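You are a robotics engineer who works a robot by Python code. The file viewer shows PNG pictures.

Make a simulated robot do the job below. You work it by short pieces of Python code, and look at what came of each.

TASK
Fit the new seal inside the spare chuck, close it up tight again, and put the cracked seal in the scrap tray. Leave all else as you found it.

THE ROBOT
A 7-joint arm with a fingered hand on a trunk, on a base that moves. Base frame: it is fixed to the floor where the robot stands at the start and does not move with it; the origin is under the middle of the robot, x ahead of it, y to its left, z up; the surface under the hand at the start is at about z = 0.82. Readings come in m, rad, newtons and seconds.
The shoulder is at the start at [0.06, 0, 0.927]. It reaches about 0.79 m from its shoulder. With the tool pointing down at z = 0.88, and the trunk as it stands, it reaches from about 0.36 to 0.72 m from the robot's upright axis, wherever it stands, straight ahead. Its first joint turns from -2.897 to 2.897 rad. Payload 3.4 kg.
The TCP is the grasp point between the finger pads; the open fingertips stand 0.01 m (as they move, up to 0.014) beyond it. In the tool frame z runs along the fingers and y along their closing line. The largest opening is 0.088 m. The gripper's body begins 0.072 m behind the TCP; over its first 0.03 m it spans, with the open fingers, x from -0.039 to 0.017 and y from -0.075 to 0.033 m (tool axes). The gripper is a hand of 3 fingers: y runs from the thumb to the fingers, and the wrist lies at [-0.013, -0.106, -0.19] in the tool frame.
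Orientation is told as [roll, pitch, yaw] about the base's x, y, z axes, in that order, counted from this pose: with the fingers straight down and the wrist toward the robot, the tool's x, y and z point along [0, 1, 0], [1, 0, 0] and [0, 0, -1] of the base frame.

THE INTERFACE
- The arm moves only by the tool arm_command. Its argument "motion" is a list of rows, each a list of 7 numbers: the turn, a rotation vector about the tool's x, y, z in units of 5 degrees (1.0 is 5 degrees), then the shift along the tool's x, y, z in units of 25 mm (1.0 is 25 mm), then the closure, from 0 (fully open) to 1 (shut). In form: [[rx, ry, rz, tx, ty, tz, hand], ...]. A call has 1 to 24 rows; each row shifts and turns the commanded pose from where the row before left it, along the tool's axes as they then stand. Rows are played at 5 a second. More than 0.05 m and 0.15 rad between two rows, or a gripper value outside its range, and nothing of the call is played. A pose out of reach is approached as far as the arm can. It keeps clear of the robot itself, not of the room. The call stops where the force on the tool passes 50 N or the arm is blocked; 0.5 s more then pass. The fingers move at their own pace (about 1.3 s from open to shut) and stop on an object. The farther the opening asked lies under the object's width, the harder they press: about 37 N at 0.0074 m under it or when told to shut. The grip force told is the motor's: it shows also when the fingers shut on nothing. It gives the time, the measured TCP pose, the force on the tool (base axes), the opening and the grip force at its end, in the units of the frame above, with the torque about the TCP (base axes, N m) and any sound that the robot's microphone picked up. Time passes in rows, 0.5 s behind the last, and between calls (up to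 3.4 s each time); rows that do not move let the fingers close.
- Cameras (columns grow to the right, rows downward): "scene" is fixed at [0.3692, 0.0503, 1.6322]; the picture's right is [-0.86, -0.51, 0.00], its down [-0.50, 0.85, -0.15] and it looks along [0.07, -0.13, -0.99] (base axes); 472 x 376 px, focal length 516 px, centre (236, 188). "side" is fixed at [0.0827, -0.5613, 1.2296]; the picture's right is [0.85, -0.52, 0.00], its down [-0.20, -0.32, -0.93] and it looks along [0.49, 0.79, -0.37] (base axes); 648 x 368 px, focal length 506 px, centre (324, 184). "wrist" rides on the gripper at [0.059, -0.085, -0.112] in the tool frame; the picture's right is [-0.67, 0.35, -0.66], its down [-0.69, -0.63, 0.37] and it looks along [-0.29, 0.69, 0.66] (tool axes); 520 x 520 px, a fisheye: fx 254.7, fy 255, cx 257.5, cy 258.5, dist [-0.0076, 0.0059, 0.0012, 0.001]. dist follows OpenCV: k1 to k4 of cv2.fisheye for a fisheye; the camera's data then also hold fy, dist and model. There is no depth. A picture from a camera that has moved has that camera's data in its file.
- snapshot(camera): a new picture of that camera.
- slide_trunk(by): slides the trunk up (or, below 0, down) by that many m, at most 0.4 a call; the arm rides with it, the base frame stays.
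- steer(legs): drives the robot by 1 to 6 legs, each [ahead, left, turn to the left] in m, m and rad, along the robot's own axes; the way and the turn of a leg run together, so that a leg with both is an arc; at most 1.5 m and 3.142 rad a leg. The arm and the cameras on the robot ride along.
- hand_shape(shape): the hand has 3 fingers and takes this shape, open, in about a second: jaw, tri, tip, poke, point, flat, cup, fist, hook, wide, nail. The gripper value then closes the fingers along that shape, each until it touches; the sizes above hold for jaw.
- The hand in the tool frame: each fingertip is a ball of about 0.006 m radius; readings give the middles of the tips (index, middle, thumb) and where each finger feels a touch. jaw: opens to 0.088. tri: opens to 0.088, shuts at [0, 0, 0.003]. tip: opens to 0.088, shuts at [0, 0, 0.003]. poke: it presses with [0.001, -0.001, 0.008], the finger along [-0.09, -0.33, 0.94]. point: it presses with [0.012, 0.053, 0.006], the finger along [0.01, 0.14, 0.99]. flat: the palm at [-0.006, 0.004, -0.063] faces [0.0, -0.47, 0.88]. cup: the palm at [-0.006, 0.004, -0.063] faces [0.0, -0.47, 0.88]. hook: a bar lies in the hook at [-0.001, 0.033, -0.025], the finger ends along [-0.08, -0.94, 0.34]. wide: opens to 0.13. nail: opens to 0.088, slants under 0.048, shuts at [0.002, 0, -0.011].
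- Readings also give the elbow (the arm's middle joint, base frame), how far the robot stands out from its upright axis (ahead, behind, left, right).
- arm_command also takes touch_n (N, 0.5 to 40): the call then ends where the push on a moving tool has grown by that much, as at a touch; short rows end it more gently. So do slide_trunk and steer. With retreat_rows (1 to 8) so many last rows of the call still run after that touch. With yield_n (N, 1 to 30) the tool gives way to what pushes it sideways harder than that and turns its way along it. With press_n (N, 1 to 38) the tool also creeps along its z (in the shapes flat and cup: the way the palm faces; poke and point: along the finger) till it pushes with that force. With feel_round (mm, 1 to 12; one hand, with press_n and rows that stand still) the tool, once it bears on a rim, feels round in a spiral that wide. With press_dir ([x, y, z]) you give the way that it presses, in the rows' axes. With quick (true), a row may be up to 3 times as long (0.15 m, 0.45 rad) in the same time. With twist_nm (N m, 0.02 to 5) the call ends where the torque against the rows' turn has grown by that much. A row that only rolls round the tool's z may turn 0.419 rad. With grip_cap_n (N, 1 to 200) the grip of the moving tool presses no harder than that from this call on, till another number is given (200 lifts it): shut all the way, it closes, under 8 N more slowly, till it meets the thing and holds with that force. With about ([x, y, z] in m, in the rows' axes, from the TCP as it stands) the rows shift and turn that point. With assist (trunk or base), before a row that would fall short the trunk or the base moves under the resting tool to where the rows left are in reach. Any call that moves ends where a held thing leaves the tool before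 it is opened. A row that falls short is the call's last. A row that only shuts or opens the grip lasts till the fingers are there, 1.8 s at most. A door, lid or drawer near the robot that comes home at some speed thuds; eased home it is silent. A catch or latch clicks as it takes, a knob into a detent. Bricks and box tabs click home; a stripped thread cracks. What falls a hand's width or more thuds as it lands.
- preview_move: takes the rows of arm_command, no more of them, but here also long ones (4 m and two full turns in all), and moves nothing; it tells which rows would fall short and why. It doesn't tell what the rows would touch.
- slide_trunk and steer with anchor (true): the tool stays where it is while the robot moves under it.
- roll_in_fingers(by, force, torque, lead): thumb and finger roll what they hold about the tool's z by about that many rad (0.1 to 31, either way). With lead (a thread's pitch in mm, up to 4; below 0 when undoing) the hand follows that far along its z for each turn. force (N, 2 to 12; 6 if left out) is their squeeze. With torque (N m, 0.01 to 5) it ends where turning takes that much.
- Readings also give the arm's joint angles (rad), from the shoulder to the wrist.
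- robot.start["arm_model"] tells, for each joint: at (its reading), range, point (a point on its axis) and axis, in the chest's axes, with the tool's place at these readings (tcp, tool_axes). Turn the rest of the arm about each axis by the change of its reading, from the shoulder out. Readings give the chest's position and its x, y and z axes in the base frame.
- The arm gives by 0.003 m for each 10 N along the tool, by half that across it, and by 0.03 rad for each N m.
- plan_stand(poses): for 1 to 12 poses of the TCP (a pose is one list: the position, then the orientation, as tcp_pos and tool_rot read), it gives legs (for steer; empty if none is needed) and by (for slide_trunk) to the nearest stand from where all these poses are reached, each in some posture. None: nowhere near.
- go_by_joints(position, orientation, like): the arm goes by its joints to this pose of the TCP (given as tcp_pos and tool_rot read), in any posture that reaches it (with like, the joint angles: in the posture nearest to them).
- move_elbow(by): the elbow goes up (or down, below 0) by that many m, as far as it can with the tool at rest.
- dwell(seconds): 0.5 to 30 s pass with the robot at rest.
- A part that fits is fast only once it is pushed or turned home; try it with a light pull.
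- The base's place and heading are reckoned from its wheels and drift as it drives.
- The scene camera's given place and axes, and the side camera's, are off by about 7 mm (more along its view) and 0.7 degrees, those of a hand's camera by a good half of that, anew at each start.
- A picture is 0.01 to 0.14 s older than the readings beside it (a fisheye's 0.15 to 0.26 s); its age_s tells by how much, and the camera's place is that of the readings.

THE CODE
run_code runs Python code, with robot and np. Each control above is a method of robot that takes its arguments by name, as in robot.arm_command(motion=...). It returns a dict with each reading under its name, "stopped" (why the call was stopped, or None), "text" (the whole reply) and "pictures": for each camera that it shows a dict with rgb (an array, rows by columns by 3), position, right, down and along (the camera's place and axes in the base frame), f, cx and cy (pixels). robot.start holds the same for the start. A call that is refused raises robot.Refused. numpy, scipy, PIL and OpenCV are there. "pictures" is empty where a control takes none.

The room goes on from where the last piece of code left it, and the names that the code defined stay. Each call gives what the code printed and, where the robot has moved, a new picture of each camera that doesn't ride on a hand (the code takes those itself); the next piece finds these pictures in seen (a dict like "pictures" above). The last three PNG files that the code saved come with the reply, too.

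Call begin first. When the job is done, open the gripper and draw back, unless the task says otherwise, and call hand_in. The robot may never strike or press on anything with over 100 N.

Request:
begin()

```text
The code runs in /workdir/runs/start0.
time: 0.0
tcp_pos: [0.4389, -0.133, 1.0332]
tool_rot: [0.0, 0.0, 0.001]
ft_force: [0.9, -0.7, 0.3]
ft_torque: [0.02, 0.0, 0.03]
finger_gap: 0.0875
gripper_force: 0.0
shape: jaw
fingertips: [[0.0044, 0.0494, 0.002], [-0.0096, 0.0501, 0.003], [-0.0002, -0.0501, 0.0]]
joint angles: [0.138, -0.141, -0.316, 1.707, 0.274, 0.997, -0.546]
elbow: [0.0532, -0.0111, 1.1884]
trunk travel left (down, up): [-0.4, 0.19]
robot x, y, heading: [0.0, -0.0037, -0.003]
stands out: [0.502, 0.245, 0.239, 0.237]
chest position: [0.0005, 0.0007, 0.9268]
chest axes: [[1.0, 0.0, 0.0005], [0.0, 1.0, -0.0003], [-0.0005, 0.0003, 1.0]]
at 0 s; pictures: scene, side
```

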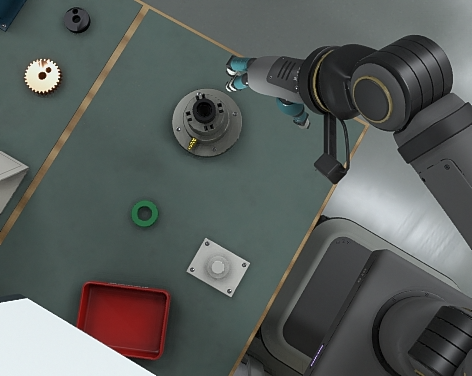

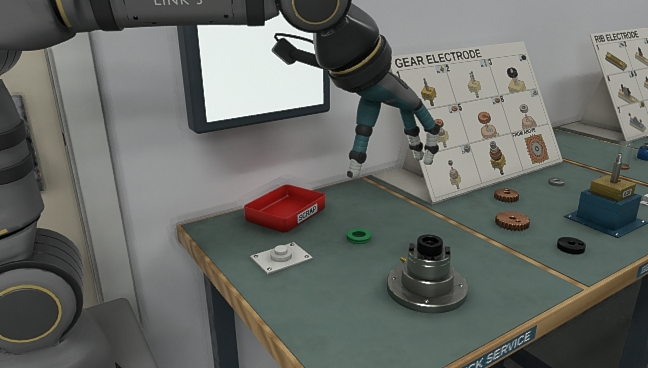

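```python
from PIL import Image
import cv2
print(robot.start.keys())
P=robot.start['pictures']
for k,v in P.items():
    print(k,{a:(b if a!='rgb' else b.shape) for a,b in v.items()})
def crop(p,x0,y0,x1,y1,s,name):
    im=Image.fromarray(p['rgb'] if isinstance(p,dict) else p).crop((x0,y0,x1,y1))
    im=im.resize((int((x1-x0)*s),int((y1-y0)*s)),Image.LANCZOS); im.save(name)
crop(P['scene'],110,60,290,320,4,'a.png')
crop(P['side'],230,170,490,330,4,'b.png')
w=robot.snapshot(camera='wrist')
print(w.keys())
print(w.get('text'))
pw=w['pictures']['wrist']
print({a:(b if a!='rgb' else b.shape) for a,b in pw.items()})
crop(pw,0,0,520,520,2,'c.png')
print(robot.start['arm_model'])
```

```text
dict_keys(['stopped', 'text', 'time', 'tcp_pos', 'tool_rot', 'ft_force', 'ft_torque', 'finger_gap', 'gripper_force', 'shape', 'fingertips', 'joint angles', 'elbow', 'trunk travel left (down, up)', 'robot x, y, heading', 'stands out', 'chest position', 'chest axes', 'pictures', 'arm_model'])
scene {'position': array([0.3692, 0.0503, 1.6322]), 'right': array([-0.8616, -0.5076,  0.    ]), 'down': array([-0.5021,  0.8523, -0.1468]), 'along': array([ 0.0745, -0.1265, -0.9892]), 'f': 516.5, 'cx': 236.0, 'cy': 188.0, 'age_s': 0.024, 'rgb': (376, 472, 3)}
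wrist {'position': array([ 0.3523, -0.0745,  1.1441]), 'right': array([ 0.3497, -0.6685,  0.6564]), 'down': array([-0.6277, -0.6873, -0.3655]), 'along': array([ 0.6955, -0.2842, -0.66  ]), 'f': 254.7, 'cx': 257.5, 'cy': 258.5, 'fy': 255.0, 'dist': array([-0.0076,  0.0059,  0.0012,  0.001 ]), 'model': 'fisheye', 'age_s': 0.208, 'rgb': (520, 520, 3)}
side {'position': array([ 0.0827, -0.5613,  1.2296]), 'right': array([ 0.8515, -0.5244,  0.    ]), 'down': array([-0.1961, -0.3184, -0.9275]), 'along': array([ 0.4863,  0.7897, -0.3739]), 'f': 505.5, 'cx': 324.0, 'cy': 184.0, 'age_s': 0.033, 'rgb': (368, 648, 3)}
dict_keys(['stopped', 'text', 'taken', 'pictures'])
taken
{'position': array([ 0.3523, -0.0745,  1.1441]), 'right': array([ 0.3497, -0.6685,  0.6564]), 'down': array([-0.6277, -0.6873, -0.3655]), 'along': array([ 0.6955, -0.2842, -0.66  ]), 'f': 254.7, 'cx': 257.5, 'cy': 258.5, 'fy': 255.0, 'dist': array([-0.0076,  0.0059,  0.0012,  0.001 ]), 'model': 'fisheye', 'age_s': 0.208, 'rgb': (520, 520, 3)}
{'at': [0.13875, -0.14207, -0.31573, 1.70728, 0.27384, 0.99728, -0.54611], 'range': [[-2.86234, 2.86234], [-1.46608, 2.05949], [-2.56563, 2.56563], [0.03491, 2.56563], [-2.86234, 2.86234], [-2.00713, 2.00713], [-3.00197, 3.00197]], 'point': [[0.0604, -0.0003, -0.1532], [0.0605, -0.0003, 0.0003], [0.0496, 0.0012, 0.0777], [0.0546, -0.0103, 0.2627], [0.1434, -0.0551, 0.2967], [0.3335, -0.1472, 0.2963], [0.3756, -0.1472, 0.2404]], 'axis': [[-0.0005, 0.0003, -1.0], [0.1383, 0.9904, 0.0003], [-0.1396, 0.0192, 0.99], [0.4359, 0.8989, 0.044], [0.8998, -0.4363, -0.002], [0.415, 0.8544, 0.3126], [0.6014, 0.0002, -0.7989]], 'slides': [False, False, False, False, False, False, False], 'tcp': [0.4393, -0.1345, 0.1064], 'tool_axes': [[0.0, 1.0, 0.0003], [1.0, 0.0, -0.0005], [-0.0005, 0.0003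, -1.0]]}
at 0 s; pictures: a.png, b.png, c.png
```

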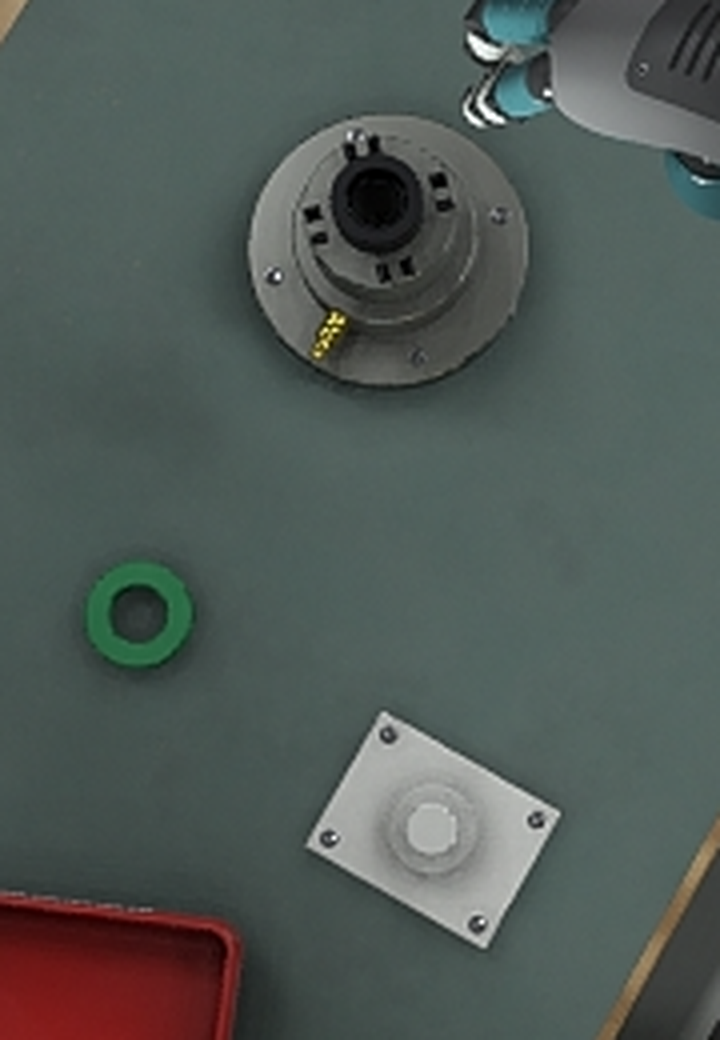

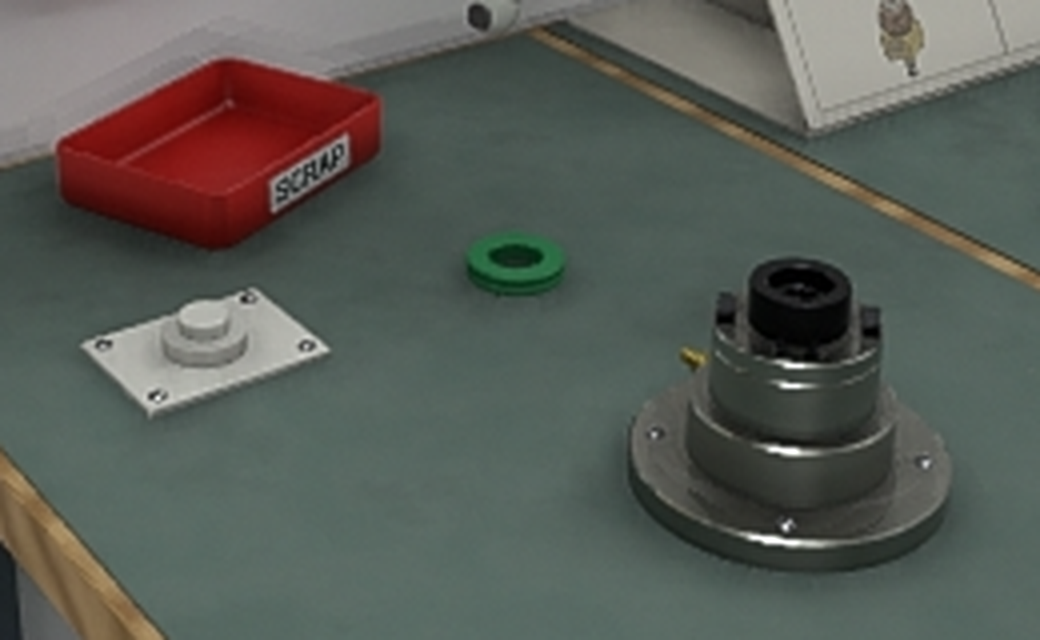

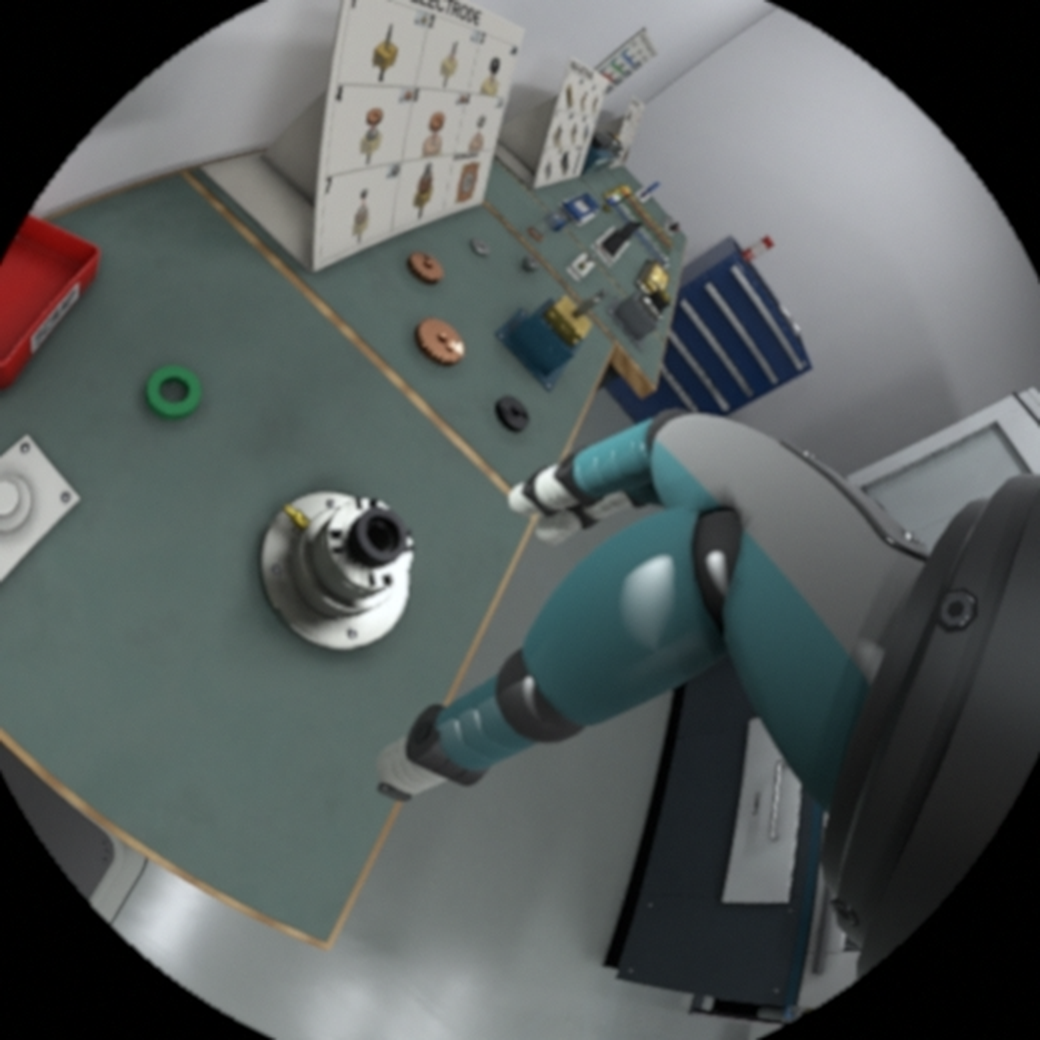

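```python
from scipy.spatial.transform import Rotation as Rot
R0=np.array([[0,1,0],[1,0,0],[0,0,-1.]]).T
def Rof(rpy): return Rot.from_euler('xyz',rpy).as_matrix()@R0
def rpy_of(R): return Rot.from_matrix(R@R0.T).as_euler('xyz')
def ray(p,u,v):
    if p.get('model')=='fisheye':
        K=np.array([[p['f'],0,p['cx']],[0,p['fy'],p['cy']],[0,0,1.]])
        xd=(u-p['cx'])/p['f']; yd=(v-p['cy'])/p['fy']; td=np.hypot(xd,yd); t=td; k=p['dist']
        for _ in range(20): t=td/(1+k[0]*t**2+k[1]*t**4+k[2]*t**6+k[3]*t**8)
        s=np.sin(t)/max(td,1e-9); c=np.array([xd*s,yd*s,np.cos(t)])
    else:
        c=np.array([(u-p['cx'])/p['f'],(v-p['cy'])/p['f'],1.])
    d=c[0]*p['right']+c[1]*p['down']+c[2]*p['along']
    return np.array(p['position']),d/np.linalg.norm(d)
def proj(p,X):
    X=np.atleast_2d(X)-p['position']
    x,y,z=X@p['right'],X@p['down'],X@p['along']
    if p.get('model')=='fisheye':
        r=np.hypot(x,y); t=np.arctan2(r,z); k=p['dist']
        td=t*(1+k[0]*t**2+k[1]*t**4+k[2]*t**6+k[3]*t**8)
        return np.stack([p['cx']+p['f']*td*x/np.maximum(r,1e-9),p['cy']+p['fy']*td*y/np.maximum(r,1e-9)],-1)
    return np.stack([p['cx']+p['f']*x/z,p['cy']+p['f']*y/z],-1)
def onz(p,u,v,z):
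    o,d=ray(p,u,v); return o+d*(z-o[2])/d[2]
def tri(obs):
    A=np.zeros((3,3));b=np.zeros(3)
    rs=[ray(*o) for o in obs]
    for o,d in rs:
        M=np.eye(3)-np.outer(d,d);A+=M;b+=M@o
    X=np.linalg.solve(A,b)
    return X,[round(float(np.linalg.norm(np.cross(X-o,d))),4) for o,d in rs]
np.set_printoptions(precision=4,suppress=True)
sc,sd=P['scene'],P['side']; pw0=pw
print('nut top',tri([(sc,110+377/4,60+200/4),(sd,230+800/4,170+280/4),(pw,380/2,533/2)]))
print('seal',tri([(sc,110+139/4,60+613/4),(sd,230+516/4,170+256/4),(pw,174/2,389/2)]))
print('peg',tri([(sc,110+432/4,60+826/4),(sd,230+204/4,170+313/4),(pw,3/2,497/2)]))
print('flange', onz(sc,110+389/4,60+250/4,0.83))
print('plate corner',tri([(sc,110+384/4,60+712/4),(sd,230+329/4,170+349/4),(pw,78/2,497/2)]))
print('tray',onz(sc,123,320,0.82))
```

```text
nut top (array([ 0.5233, -0.1157,  0.8995]), [0.0036, 0.0034, 0.006])
seal (array([0.5298, 0.0569, 0.8319]), [0.0033, 0.0026, 0.0058])
peg (array([0.389 , 0.0683, 0.8417]), [0.0029, 0.0024, 0.0051])
flange [ 0.523  -0.1202  0.83  ]
plate corner (array([0.4287, 0.0409, 0.8266]), [0.0026, 0.0028, 0.0053])
tray [0.4757 0.2104 0.82  ]
at 0 s; pictures: none, as the robot has not moved
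```

```python
S={'last':robot.start,'grip':0.0}
def upd(r):
    if 'tcp_pos' in r: S['last']=r
    return r
def pose():
    r=S['last']; return np.array(r['tcp_pos'],float),Rof(r['tool_rot'])
def show(r,tag=''):
    print(tag,'t',r.get('time'),'pos',r['tcp_pos'],'rot',r['tool_rot'],'F',r['ft_force'],'T',r['ft_torque'],'gap',r['finger_gap'],'gf',r['gripper_force'],'stop',r['stopped'])
def mkrows(p0,Ra,p1,Rb,g,step=0.03,rstep=0.12,n=None):
    rv=Rot.from_matrix(Ra.T@Rb).as_rotvec()
    if n is None: n=max(1,int(np.ceil(np.linalg.norm(p1-p0)/step)),int(np.ceil(np.linalg.norm(rv)/rstep)))
    rows=[];Rc=Ra.copy();d=(p1-p0)/n
    for i in range(n):
        t=Rc.T@d
        rows.append([*map(float,np.degrees(rv/n)/5),*map(float,t/0.025),float(g)])
        Rc=Rc@Rot.from_rotvec(rv/n).as_matrix()
    return rows
def goto(p=None,rpy=None,g=None,step=0.03,rstep=0.12,quiet=False,hold=0,**kw):
    p0,Ra=pose()
    if g is None: g=S['grip']
    S['grip']=g
    p1=p0 if p is None else np.array(p,float)
    Rb=Ra if rpy is None else (Rof(rpy) if np.ndim(rpy)==1 else rpy)
    rows=mkrows(p0,Ra,p1,Rb,g,step,rstep)+[[0,0,0,0,0,0,float(g)]]*hold
    for i in range(0,len(rows),24):
        r=upd(robot.arm_command(motion=rows[i:i+24],**kw))
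        if r['stopped']: break
    if not quiet: show(r)
    return r
def snap(cam='wrist'):
    return robot.snapshot(camera=cam)['pictures'][cam]
def view(p,X,half,name=None,n=800,up=(0,0,1),gain=1.0,gamma=1.0):
    # pinhole re-projection of picture p toward X; half = half width (m) at X
    X=np.array(X,float);o=np.array(p['position']);a=X-o;D=np.linalg.norm(a);a/=D
    rt=np.cross(a,up);rt/=np.linalg.norm(rt);dn=np.cross(a,rt)
    f=n/2*D/half
    uu,vv=np.meshgrid(np.arange(n)-n/2,np.arange(n)-n/2)
    pts=o+a+(uu.reshape(-1,1)*rt+vv.reshape(-1,1)*dn)/f
    m=proj(p,pts).reshape(n,n,2).astype(np.float32)
    im=cv2.remap(p['rgb'],m[...,0],m[...,1],cv2.INTER_CUBIC)
    im=(255*np.clip(gain*im/255.,0,1)**gamma).astype(np.uint8)
    if name: Image.fromarray(im).save(name)
    return dict(position=o,right=rt,down=dn,along=a,f=f,cx=n/2,cy=n/2,rgb=im)
r=goto([0.53,-0.16,0.97],[0,0,0])
print(r['text'])
print(r['pictures'].keys())
w1=snap()
crop(w1,0,0,520,520,2,'a.png')
v1=view(w1,[0.523,-0.116,0.87],0.07,'b.png',gamma=0.7)
```

```text
t 1.4 pos [0.5299, -0.1605, 0.9693] rot [0.0, 0.0, 0.001] F [0.2, 0.3, 0.2] T [-0.03, 0.0, -0.01] gap 0.0876 gf 0.1 stop None
time: 1.4
tcp_pos: [0.5299, -0.1605, 0.9693]
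tool_rot: [0.0, 0.0, 0.001]
ft_force: [0.2, 0.3, 0.2]
ft_torque: [-0.03, 0.0, -0.01]
finger_gap: 0.0876
gripper_force: 0.1
shape: jaw
fingertips: [[0.0044, 0.0494, 0.002], [-0.0096, 0.0501, 0.003], [-0.0002, -0.0501, 0.0]]
joint angles: [0.168, 0.236, -0.33, 1.496, 0.461, 0.876, -0.665]
elbow: [0.1504, -0.0269, 1.1748]
joints allow a turn about the tool's z of: [2.094, -1.222]
trunk travel left (down, up): [-0.4, 0.19]
robot x, y, heading: [0.0, -0.0037, -0.003]
stands out: [0.594, 0.245, 0.239, 0.237]
chest position: [0.0007, 0.0007, 0.9268]
chest axes: [[1.0, 0.0, 0.0003], [0.0, 1.0, -0.0003], [-0.0003, 0.0003, 1.0]]
dict_keys([])
at 1 s; pictures: scene, side, a.png, b.png
```

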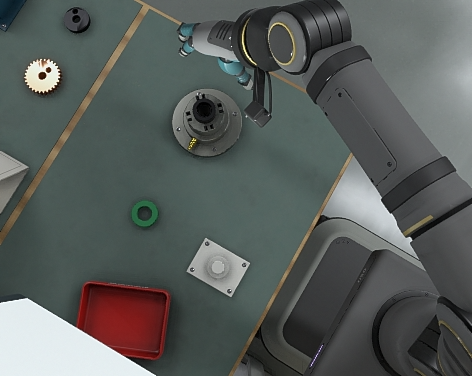

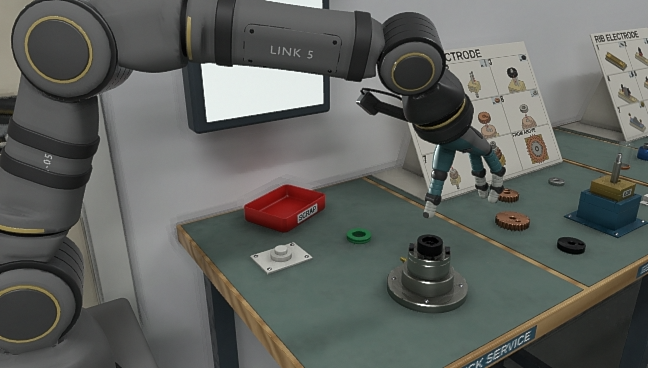

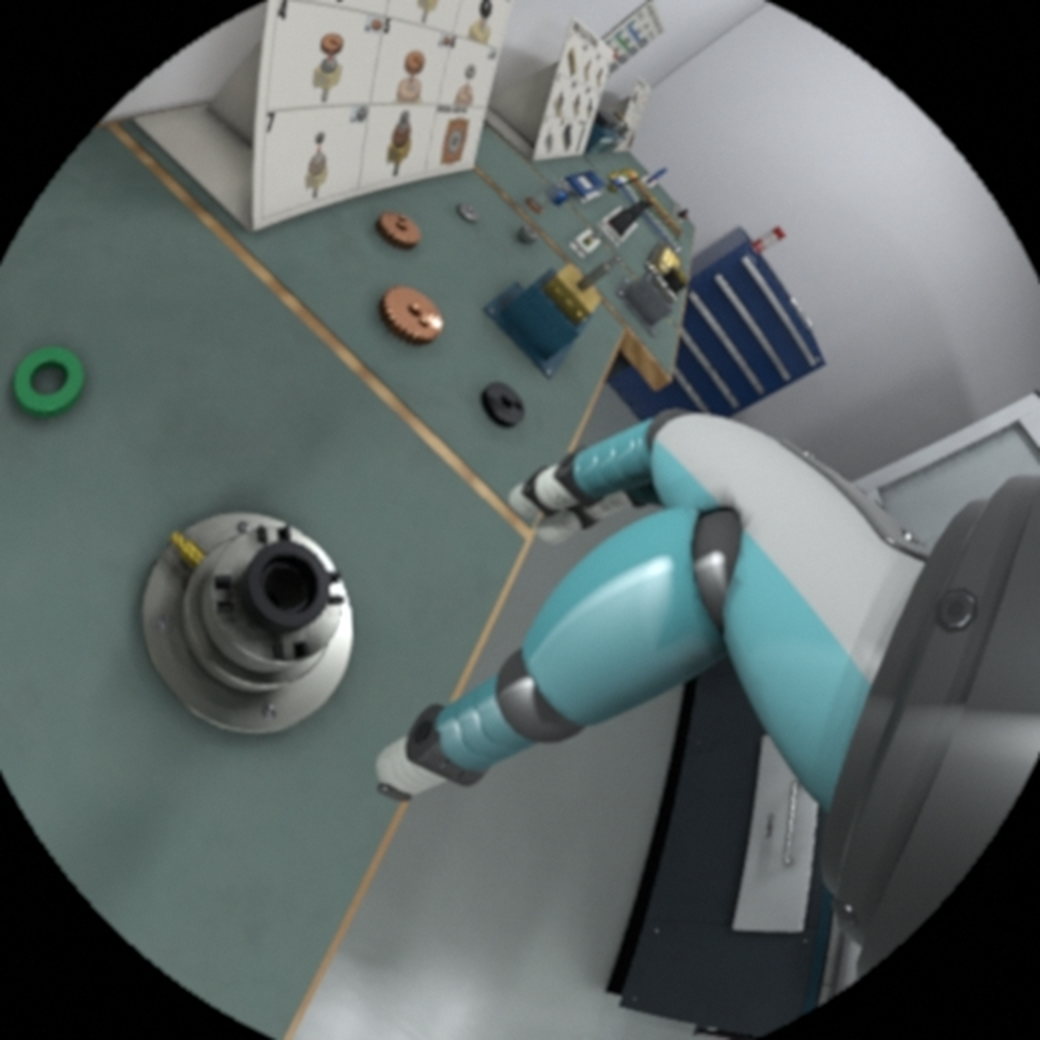

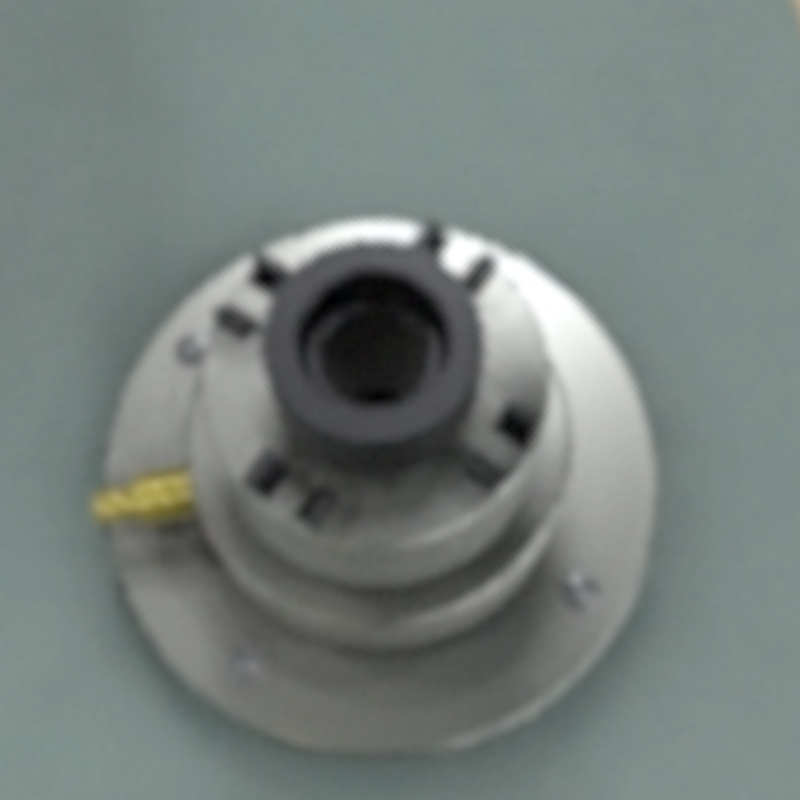

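```python
r=goto([0.595,-0.19,0.96],[0,0,0])
r=goto([0.595,-0.19,0.885],[0,0,0],hold=2)
w2=snap()
crop(w2,0,0,520,520,2,'a.png')
v2=view(w2,[0.523,-0.116,0.88],0.055,'b.png',up=(1,0,0),gamma=0.6)
```

```text
t 2.6 pos [0.5948, -0.1914, 0.9601] rot [0.0, 0.002, 0.001] F [1.1, -0.6, 0.0] T [0.01, 0.01, -0.01] gap 0.0876 gf 0.1 stop None
 t 3.8 pos [0.5953, -0.1889, 0.8854] rot [0.0, 0.0, 0.001] F [-0.2, 0.3, 0.3] T [-0.02, -0.02, 0.02] gap 0.0876 gf 0.2 stop None
at 4 s; pictures: scene, side, a.png, b.png
```

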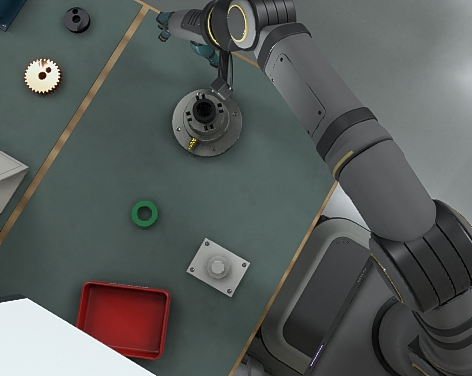

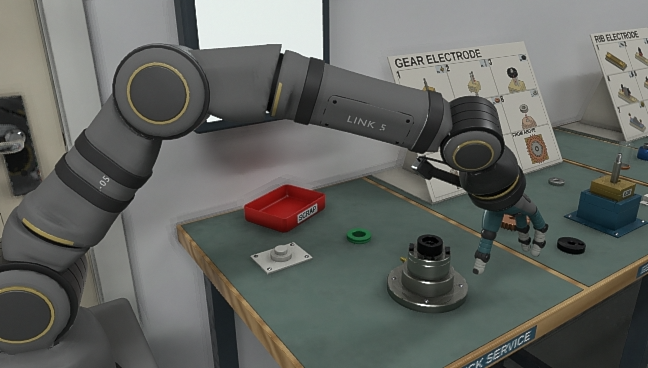

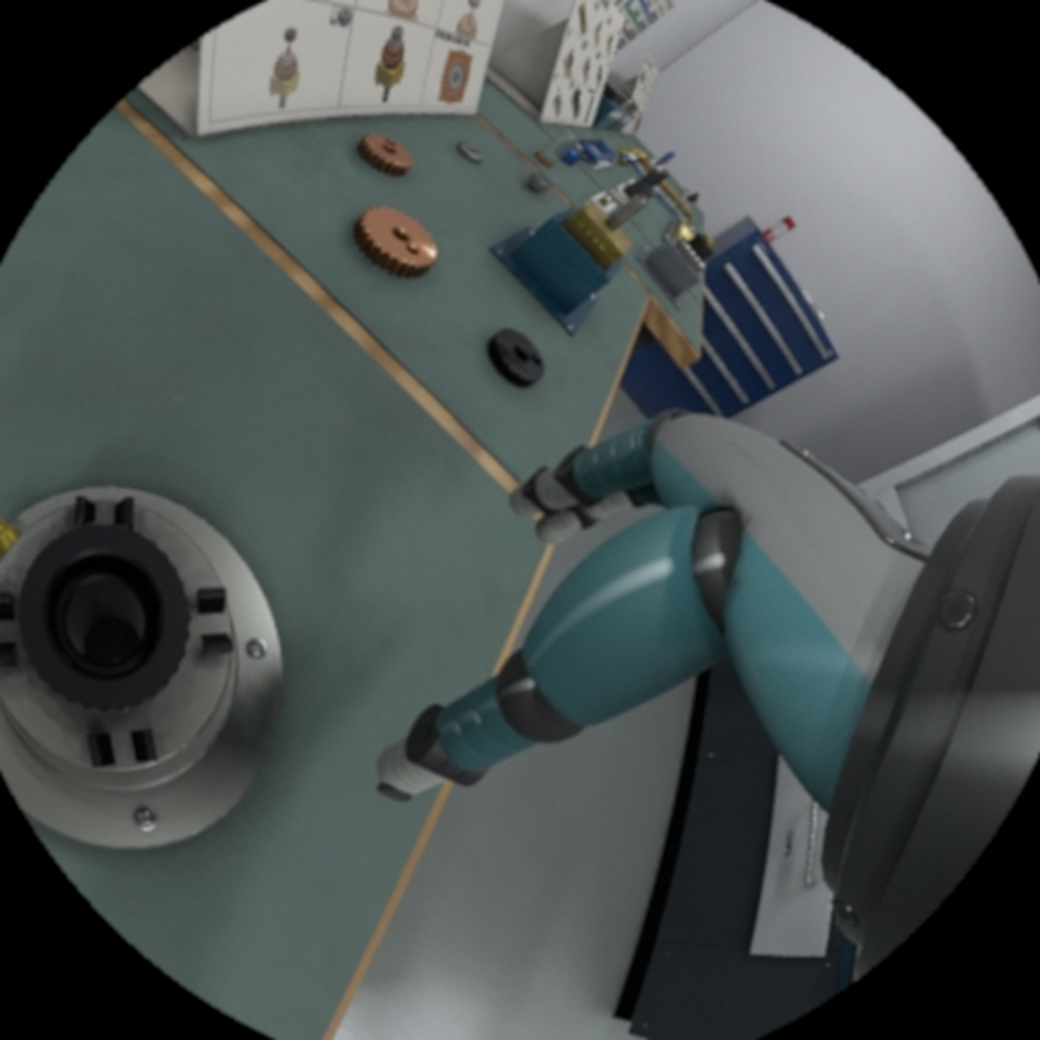

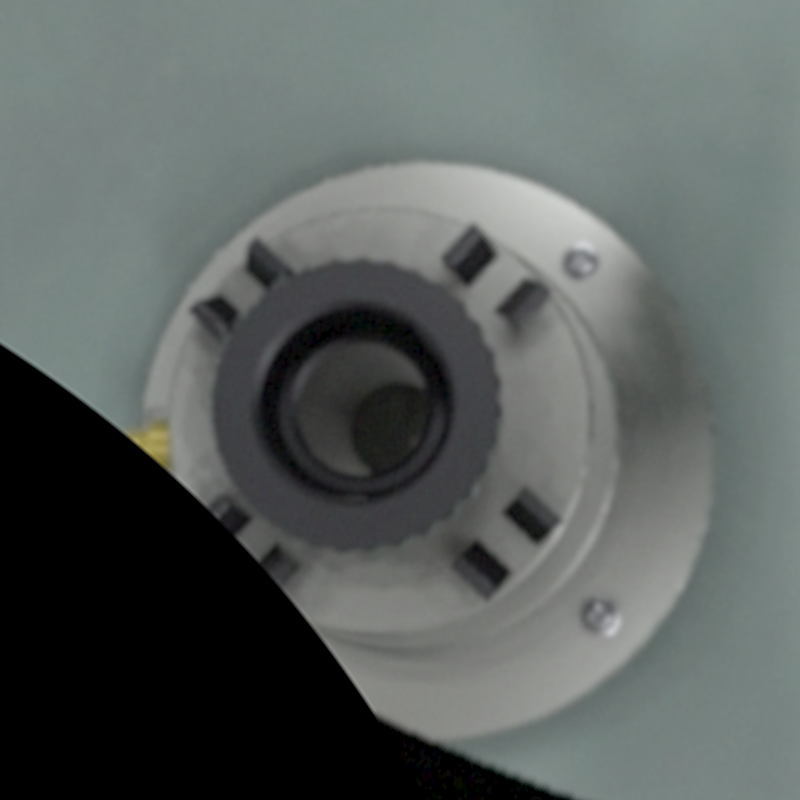

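```python
r=goto([0.56,-0.21,0.96],[0,0,0])
p0,Ra=pose()
print(robot.preview_move(motion=mkrows(p0,Ra,np.array([0.55,-0.215,0.96]),Rof([0,-0.6,0]),0)+mkrows(np.array([0.55,-0.215,0.96]),Rof([0,-0.6,0]),np.array([0.55,-0.215,0.885]),Rof([0,-0.6,0]),0))['text'])
r=goto([0.55,-0.215,0.96],[0,-0.6,0],hold=2)
w3=snap()
v3=view(w3,[0.523,-0.116,0.87],0.06,'b.png',gamma=0.6)
```

```text
t 5.0 pos [0.5585, -0.2089, 0.9592] rot [0.0, -0.001, 0.001] F [0.5, 0.1, 1.3] T [0.01, 0.01, 0.03] gap 0.0876 gf 0.0 stop None
every row is in reach
fingertips at the last pose, as now bent (base frame): [[0.593, -0.211, 0.913], [0.594, -0.225, 0.912], [0.511, -0.216, 0.857]]
 t 6.8 pos [0.5502, -0.2173, 0.9605] rot [0.0, -0.601, -0.007] F [-0.5, 0.6, 0.0] T [0.01, 0.02, -0.03] gap 0.0877 gf 0.1 stop None
at 7 s; pictures: scene, side, b.png
```

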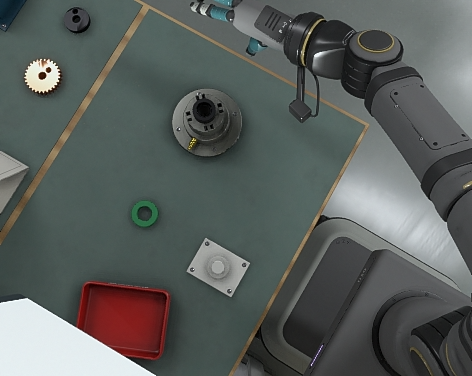

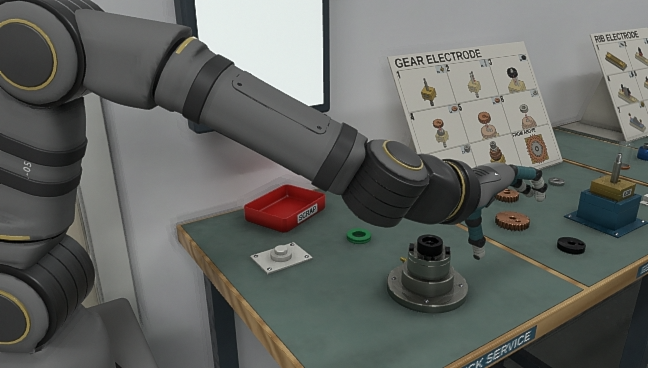

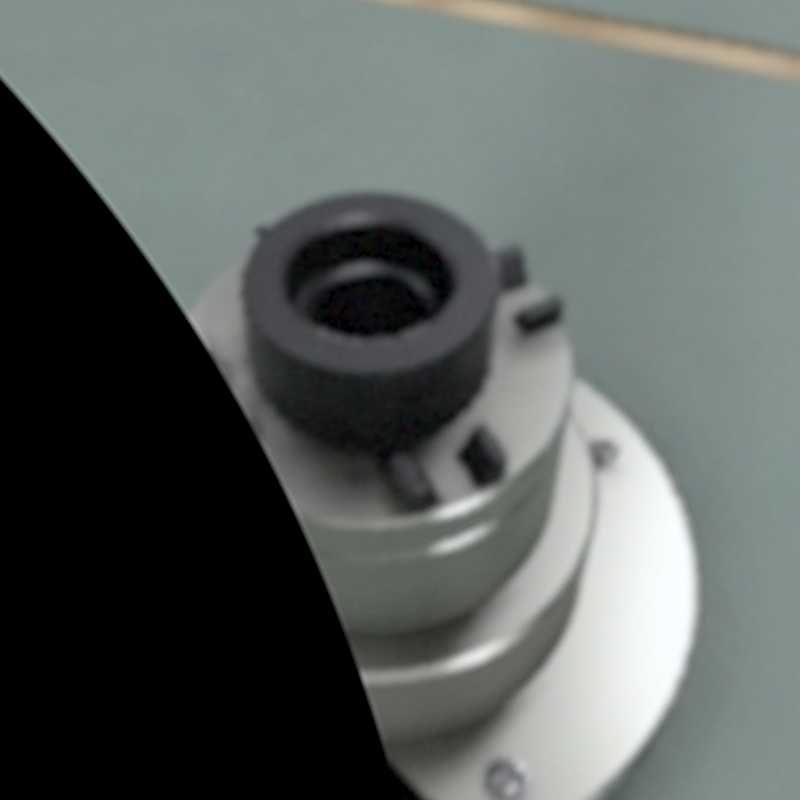

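```python
r=goto([0.55,-0.20,0.885],[0,-0.6,0],hold=3)
w4=snap()
crop(w4,0,0,520,520,2,'a.png')
v4=view(w4,[0.523,-0.116,0.865],0.06,'b.png',gamma=0.6)
```

```text
t 8.1 pos [0.5502, -0.1985, 0.8857] rot [0.0, -0.601, -0.002] F [-0.1, -0.3, 0.6] T [0.0, 0.0, -0.05] gap 0.0877 gf 0.1 stop None
at 8 s; pictures: scene, side, a.png, b.png
```

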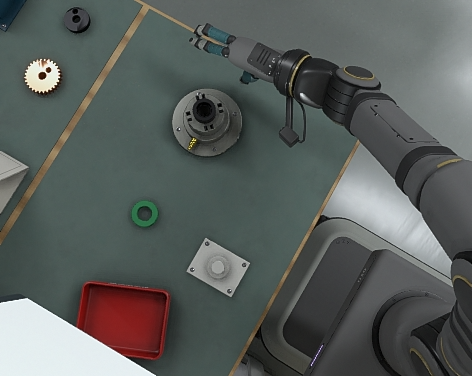

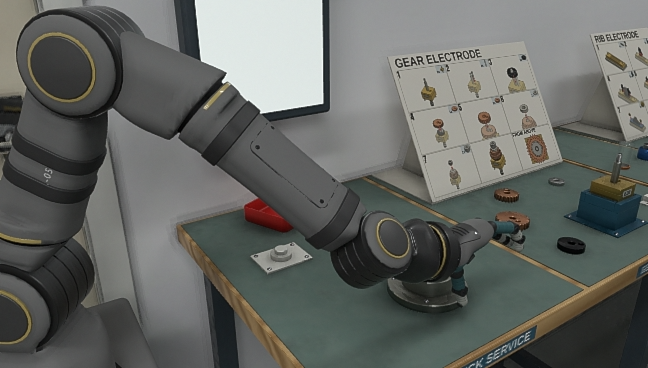

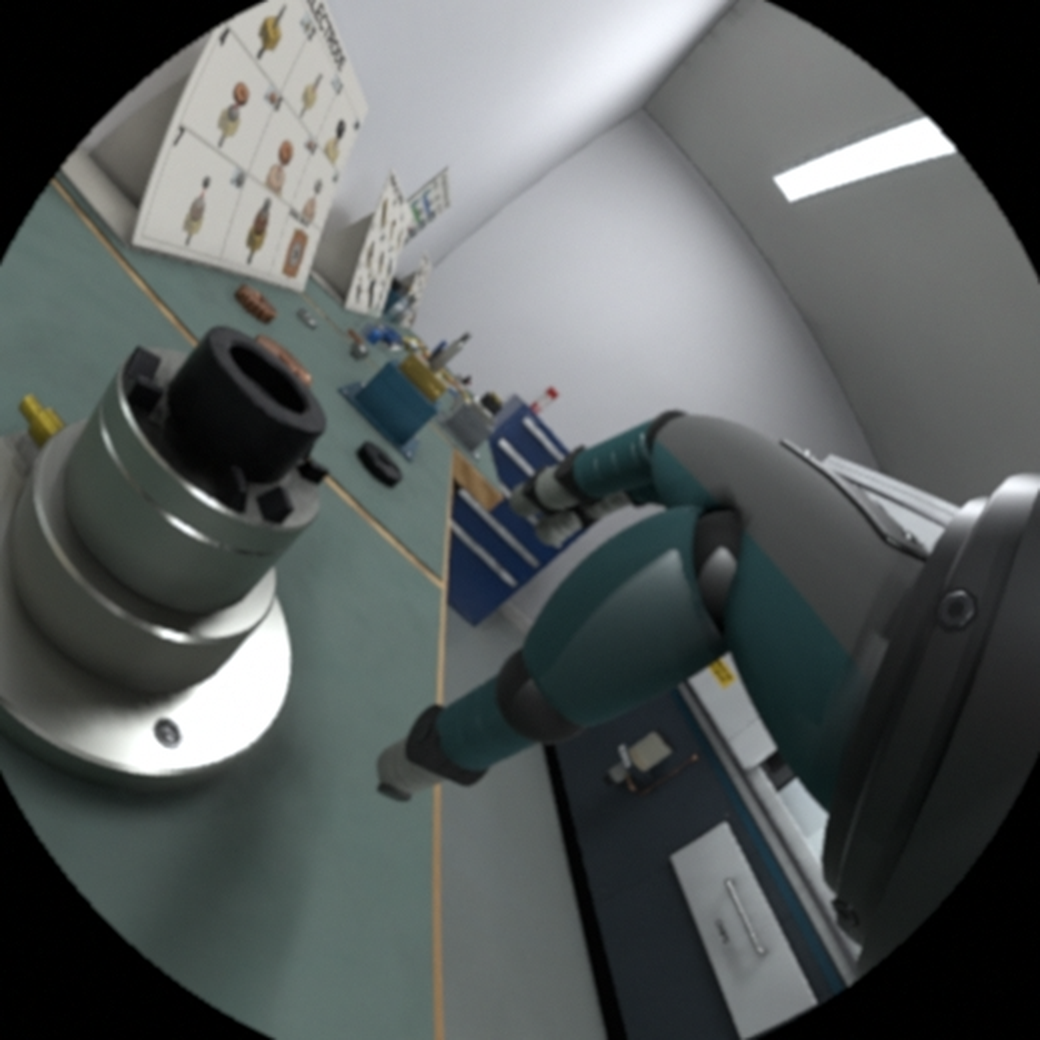

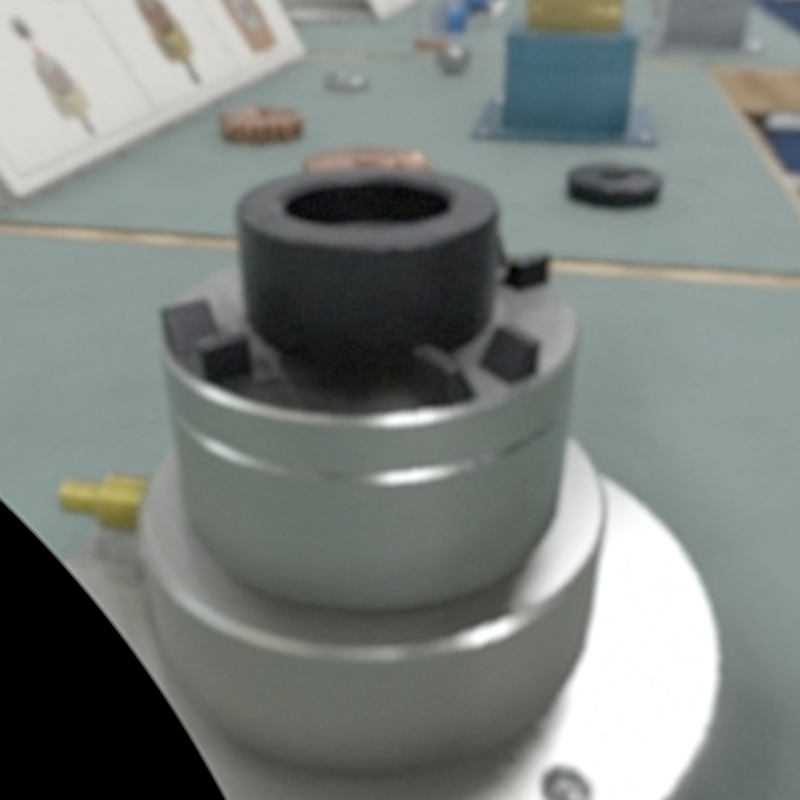

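```python
def snapw():
    p=snap(); p=dict(p); p['tcp'],p['R']=pose(); p['tips']=np.array(S['last']['fingertips']); return p
def tagw(p,pos,rpy):
    p['tcp']=np.array(pos);p['R']=Rof(rpy);return p
tagw(w1,[0.5299,-0.1605,0.9693],[0,0,0.001]);tagw(w2,[0.5953,-0.1889,0.8854],[0,0,0.001]);tagw(w3,[0.5502,-0.2173,0.9605],[0,-0.601,-0.007]);tagw(w4,[0.5502,-0.1985,0.8857],[0,-0.601,-0.002])
r=goto([0.55,-0.20,0.96],[0,-0.6,0],quiet=True)
C=np.array([0.523,-0.116,0.90])
r=goto([0.523,-0.116,0.96],[0,0,0],quiet=True)
W=[]
for yaw in [0,1.1,-0.8,-1.7]:
    Rz=Rot.from_euler('z',yaw).as_matrix()
    p=C+Rz@np.array([0.02,-0.025,0.03])
    r=goto(p,[0,0,yaw],hold=3)
    W.append(snapw())
V=[view(w,C-[0,0,0.015],0.06,n=600,gamma=0.6) for w in W]
Image.fromarray(np.vstack([np.hstack([V[0]['rgb'],V[1]['rgb']]),np.hstack([V[2]['rgb'],V[3]['rgb']])])).save('a.png')
for w in [w1,w2,w3,w4]+W:
    print(w['R'].T@(w['position']-w['tcp']),w['R'].T@w['along'])
```

```text
t 12.2 pos [0.5446, -0.1418, 0.9306] rot [0.001, 0.003, 0.002] F [0.3, -0.8, -0.1] T [0.01, -0.01, -0.01] gap 0.0877 gf 0.0 stop None
 t 14.9 pos [0.5548, -0.1086, 0.9286] rot [-0.004, -0.003, 1.104] F [0.0, -0.5, 0.5] T [0.0, -0.01, -0.01] gap 0.0877 gf 0.2 stop None
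 t 18.8 pos [0.5183, -0.1475, 0.9311] rot [-0.003, -0.006, -0.807] F [1.1, 0.5, 0.3] T [-0.04, 0.0, 0.0] gap 0.0877 gf 0.1 stop None
 t 21.1 pos [0.4958, -0.1343, 0.9301] rot [0.002, 0.0, -1.694] F [-0.5, -0.2, 0.0] T [0.02, 0.03, 0.0] gap 0.0877 gf 0.0 stop None
[ 0.0594 -0.086  -0.1136] [-0.2852  0.6947  0.6604]
[ 0.0585 -0.0857 -0.1127] [-0.2858  0.6942  0.6606]
[ 0.0604 -0.0842 -0.1128] [-0.2854  0.6954  0.6596]
[ 0.0582 -0.0865 -0.1123] [-0.2844  0.696   0.6593]
[ 0.0585 -0.0851 -0.1113] [-0.2853  0.6956  0.6593]
[ 0.0594 -0.0858 -0.1125] [-0.2863  0.6942  0.6603]
[ 0.058  -0.0832 -0.1125] [-0.2856  0.6943  0.6606]
[ 0.0593 -0.0863 -0.113 ] [-0.2855  0.6932  0.6617]
at 21 s; pictures: scene, side, a.png
```

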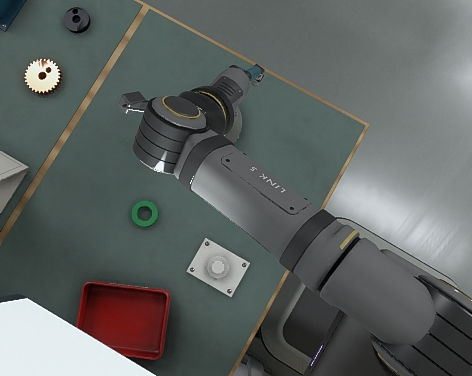

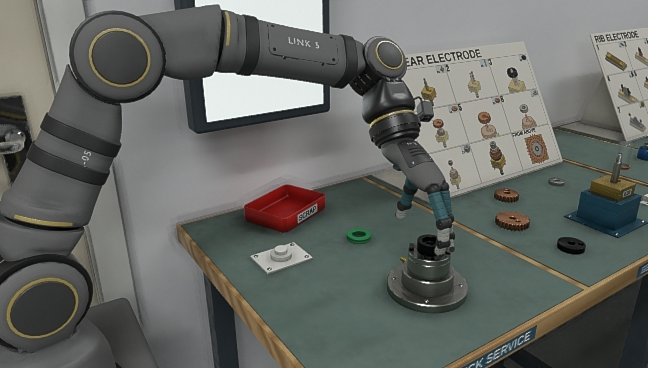

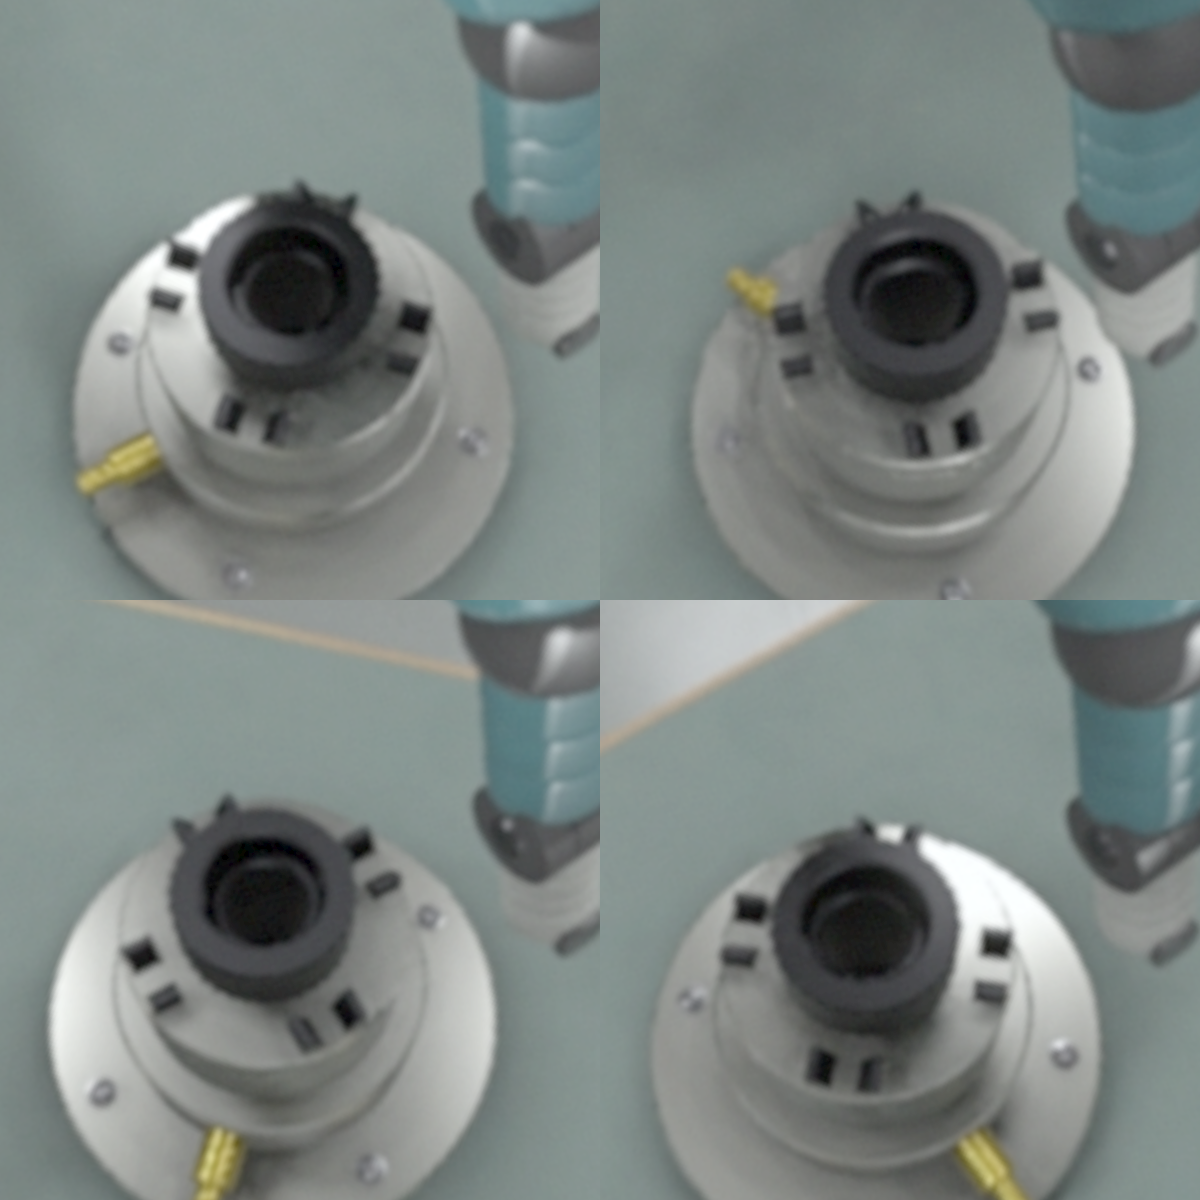

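```python
from scipy.optimize import least_squares
views={'v1':(v1,w1),'v2':(v2,w2),'v3':(v3,w3),'v4':(v4,w4),'V0':(V[0],W[0]),'V1':(V[1],W[1]),'V2':(V[2],W[2]),'V3':(V[3],W[3])}
screws={'v1':[(193,349),(247,663),(580,590)],'v2':[(581,261),(601,616)],'v3':[(604,452),(505,778)],'v4':[(565,785)],
'V0':[(120,343),(472,441),(237,575)],'V1':[(131,442),(488,370),(354,591)],'V2':[(430,316),(103,492),(372,568)],'V3':[(93,398),(463,453)]}
nut={'v1':[(266,340),(482,340),(374,241),(374,443)],'v2':[(215,400),(501,405),(360,260),(358,549)],'v3':[(243,283),(498,281),(370,192),(370,374)],'v4':[(238,208),(499,208),(370,169),(370,251)],
'V0':[(199,283),(378,283),(289,203),(289,365)],'V1':[(225,290),(407,290),(316,209),(316,371)],'V2':[(170,293),(355,293),(263,209),(263,375)],'V3':[(174,321),(358,321),(267,238),(267,402)]}
def camM(w): return np.array([w['right'],w['down'],w['along']]).T
def corr_ray(v,w,u,vv,c):
    o,d=ray(v,u,vv); M=camM(w)
    return o+M@c[:3], M@Rot.from_rotvec(c[3:]).apply(M.T@d)
def circ_res(o,d,cx,cy,z,r):
    a=np.linspace(0,2*np.pi,1440,endpoint=False)
    X=np.stack([cx+r*np.cos(a),cy+r*np.sin(a),z+0*a],-1)
    Xp=o+d*(z-o[2])/d[2]; s=np.sign(np.hypot(Xp[0]-cx,Xp[1]-cy)-r)
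    return s*np.min(np.linalg.norm(np.cross(X-o,d),axis=1))
def res(x):
    c=x[:6];cx,cy,zn,rn,zs,rs,a0=x[6:13];out=[]
    for i,(k,(v,w)) in enumerate(views.items()):
        dp=x[13+3*i:16+3*i]
        for u,vv in screws[k]:
            o,d=corr_ray(v,w,u,vv,c);o=o+dp;X=o+d*(zs-o[2])/d[2]
            a=np.arctan2(X[1]-cy,X[0]-cx);a=a0+np.round((a-a0)/(np.pi/2))*np.pi/2
            e=np.array([cx+rs*np.cos(a),cy+rs*np.sin(a),zs])-o;e=e-d*(e@d);out+=list(e/0.0004)
        for u,vv in nut[k]:
            o,d=corr_ray(v,w,u,vv,c);out.append(circ_res(o+dp,d,cx,cy,zn,rn)/0.0004)
        out+=list(dp/0.0006)
    out+=list(c[:3]/0.003)+list(c[3:]/0.006)
    return np.array(out)
X=onz(v2,581,261,0.832);a0=np.arctan2(X[1]+0.116,X[0]-0.523)
x0=np.r_[np.zeros(6),0.523,-0.116,0.9,0.0175,0.832,0.045,a0,np.zeros(24)]
s=least_squares(res,x0,x_scale=0.001,diff_step=None)
print(s.x[:13],np.sqrt(np.mean(s.fun**2)));print(s.x[13:].reshape(-1,3))
print(np.sqrt(np.diag(np.linalg.inv(s.jac.T@s.jac)))[:13])
CAL=s.x[:6].copy()
r=upd(robot.dwell(seconds=0.5));show(r);r=upd(robot.dwell(seconds=0.5));show(r);print(r['text'])
```

```text
[ 0.0031 -0.      0.0082 -0.0028  0.0024  0.0021  0.5284 -0.1174  0.8971
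  0.0166  0.8321  0.0461 -0.7626] 0.6949342826196186
[[-0.0008 -0.0005 -0.0002]
 [ 0.0009  0.0005  0.    ]
 [-0.0001  0.     -0.0006]
 [ 0.0004 -0.0002  0.0004]
 [ 0.0001  0.0004  0.0003]
 [ 0.0001  0.      0.0005]
 [-0.0006  0.0002 -0.0006]
 [ 0.     -0.0004  0.0001]]
[0.001  0.0007 0.0009 0.0033 0.0033 0.0031 0.0004 0.0004 0.0011 0.0001
 0.0012 0.0003 0.0047]
 t 21.6 pos [0.4958, -0.1343, 0.9299] rot [0.0, 0.0, -1.694] F [-0.6, -0.2, -0.1] T [-0.02, 0.02, 0.01] gap 0.0877 gf 0.0 stop None
 t 22.1 pos [0.4958, -0.1343, 0.9299] rot [0.0, 0.0, -1.694] F [0.2, -0.5, 0.2] T [0.02, -0.02, 0.0] gap 0.0877 gf 0.1 stop None
time: 22.1
tcp_pos: [0.4958, -0.1343, 0.9299]
tool_rot: [0.0, 0.0, -1.694]
ft_force: [0.2, -0.5, 0.2]
mean force: [-0.5, 0.09, 0.37]
ft_torque: [0.02, -0.02, 0.0]
finger_gap: 0.0877
gripper_force: 0.1
shape: jaw
fingertips: [[0.0044, 0.0494, 0.002], [-0.0096, 0.0501, 0.003], [-0.0002, -0.0501, 0.0]]
joint angles: [-0.18, 0.387, -0.319, 1.424, -0.536, 1.382, 1.689]
elbow: [0.1844, 0.013, 1.154]
trunk travel left (down, up): [-0.4, 0.19]
robot x, y, heading: [0.0, -0.0037, -0.003]
stands out: [0.586, 0.245, 0.239, 0.237]
chest position: [0.0009, 0.0009, 0.9268]
chest axes: [[1.0, 0.0, 0.0001], [0.0, 1.0, -0.0005], [-0.0001, 0.0005, 1.0]]
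at 22 s; pictures: scene, side
```

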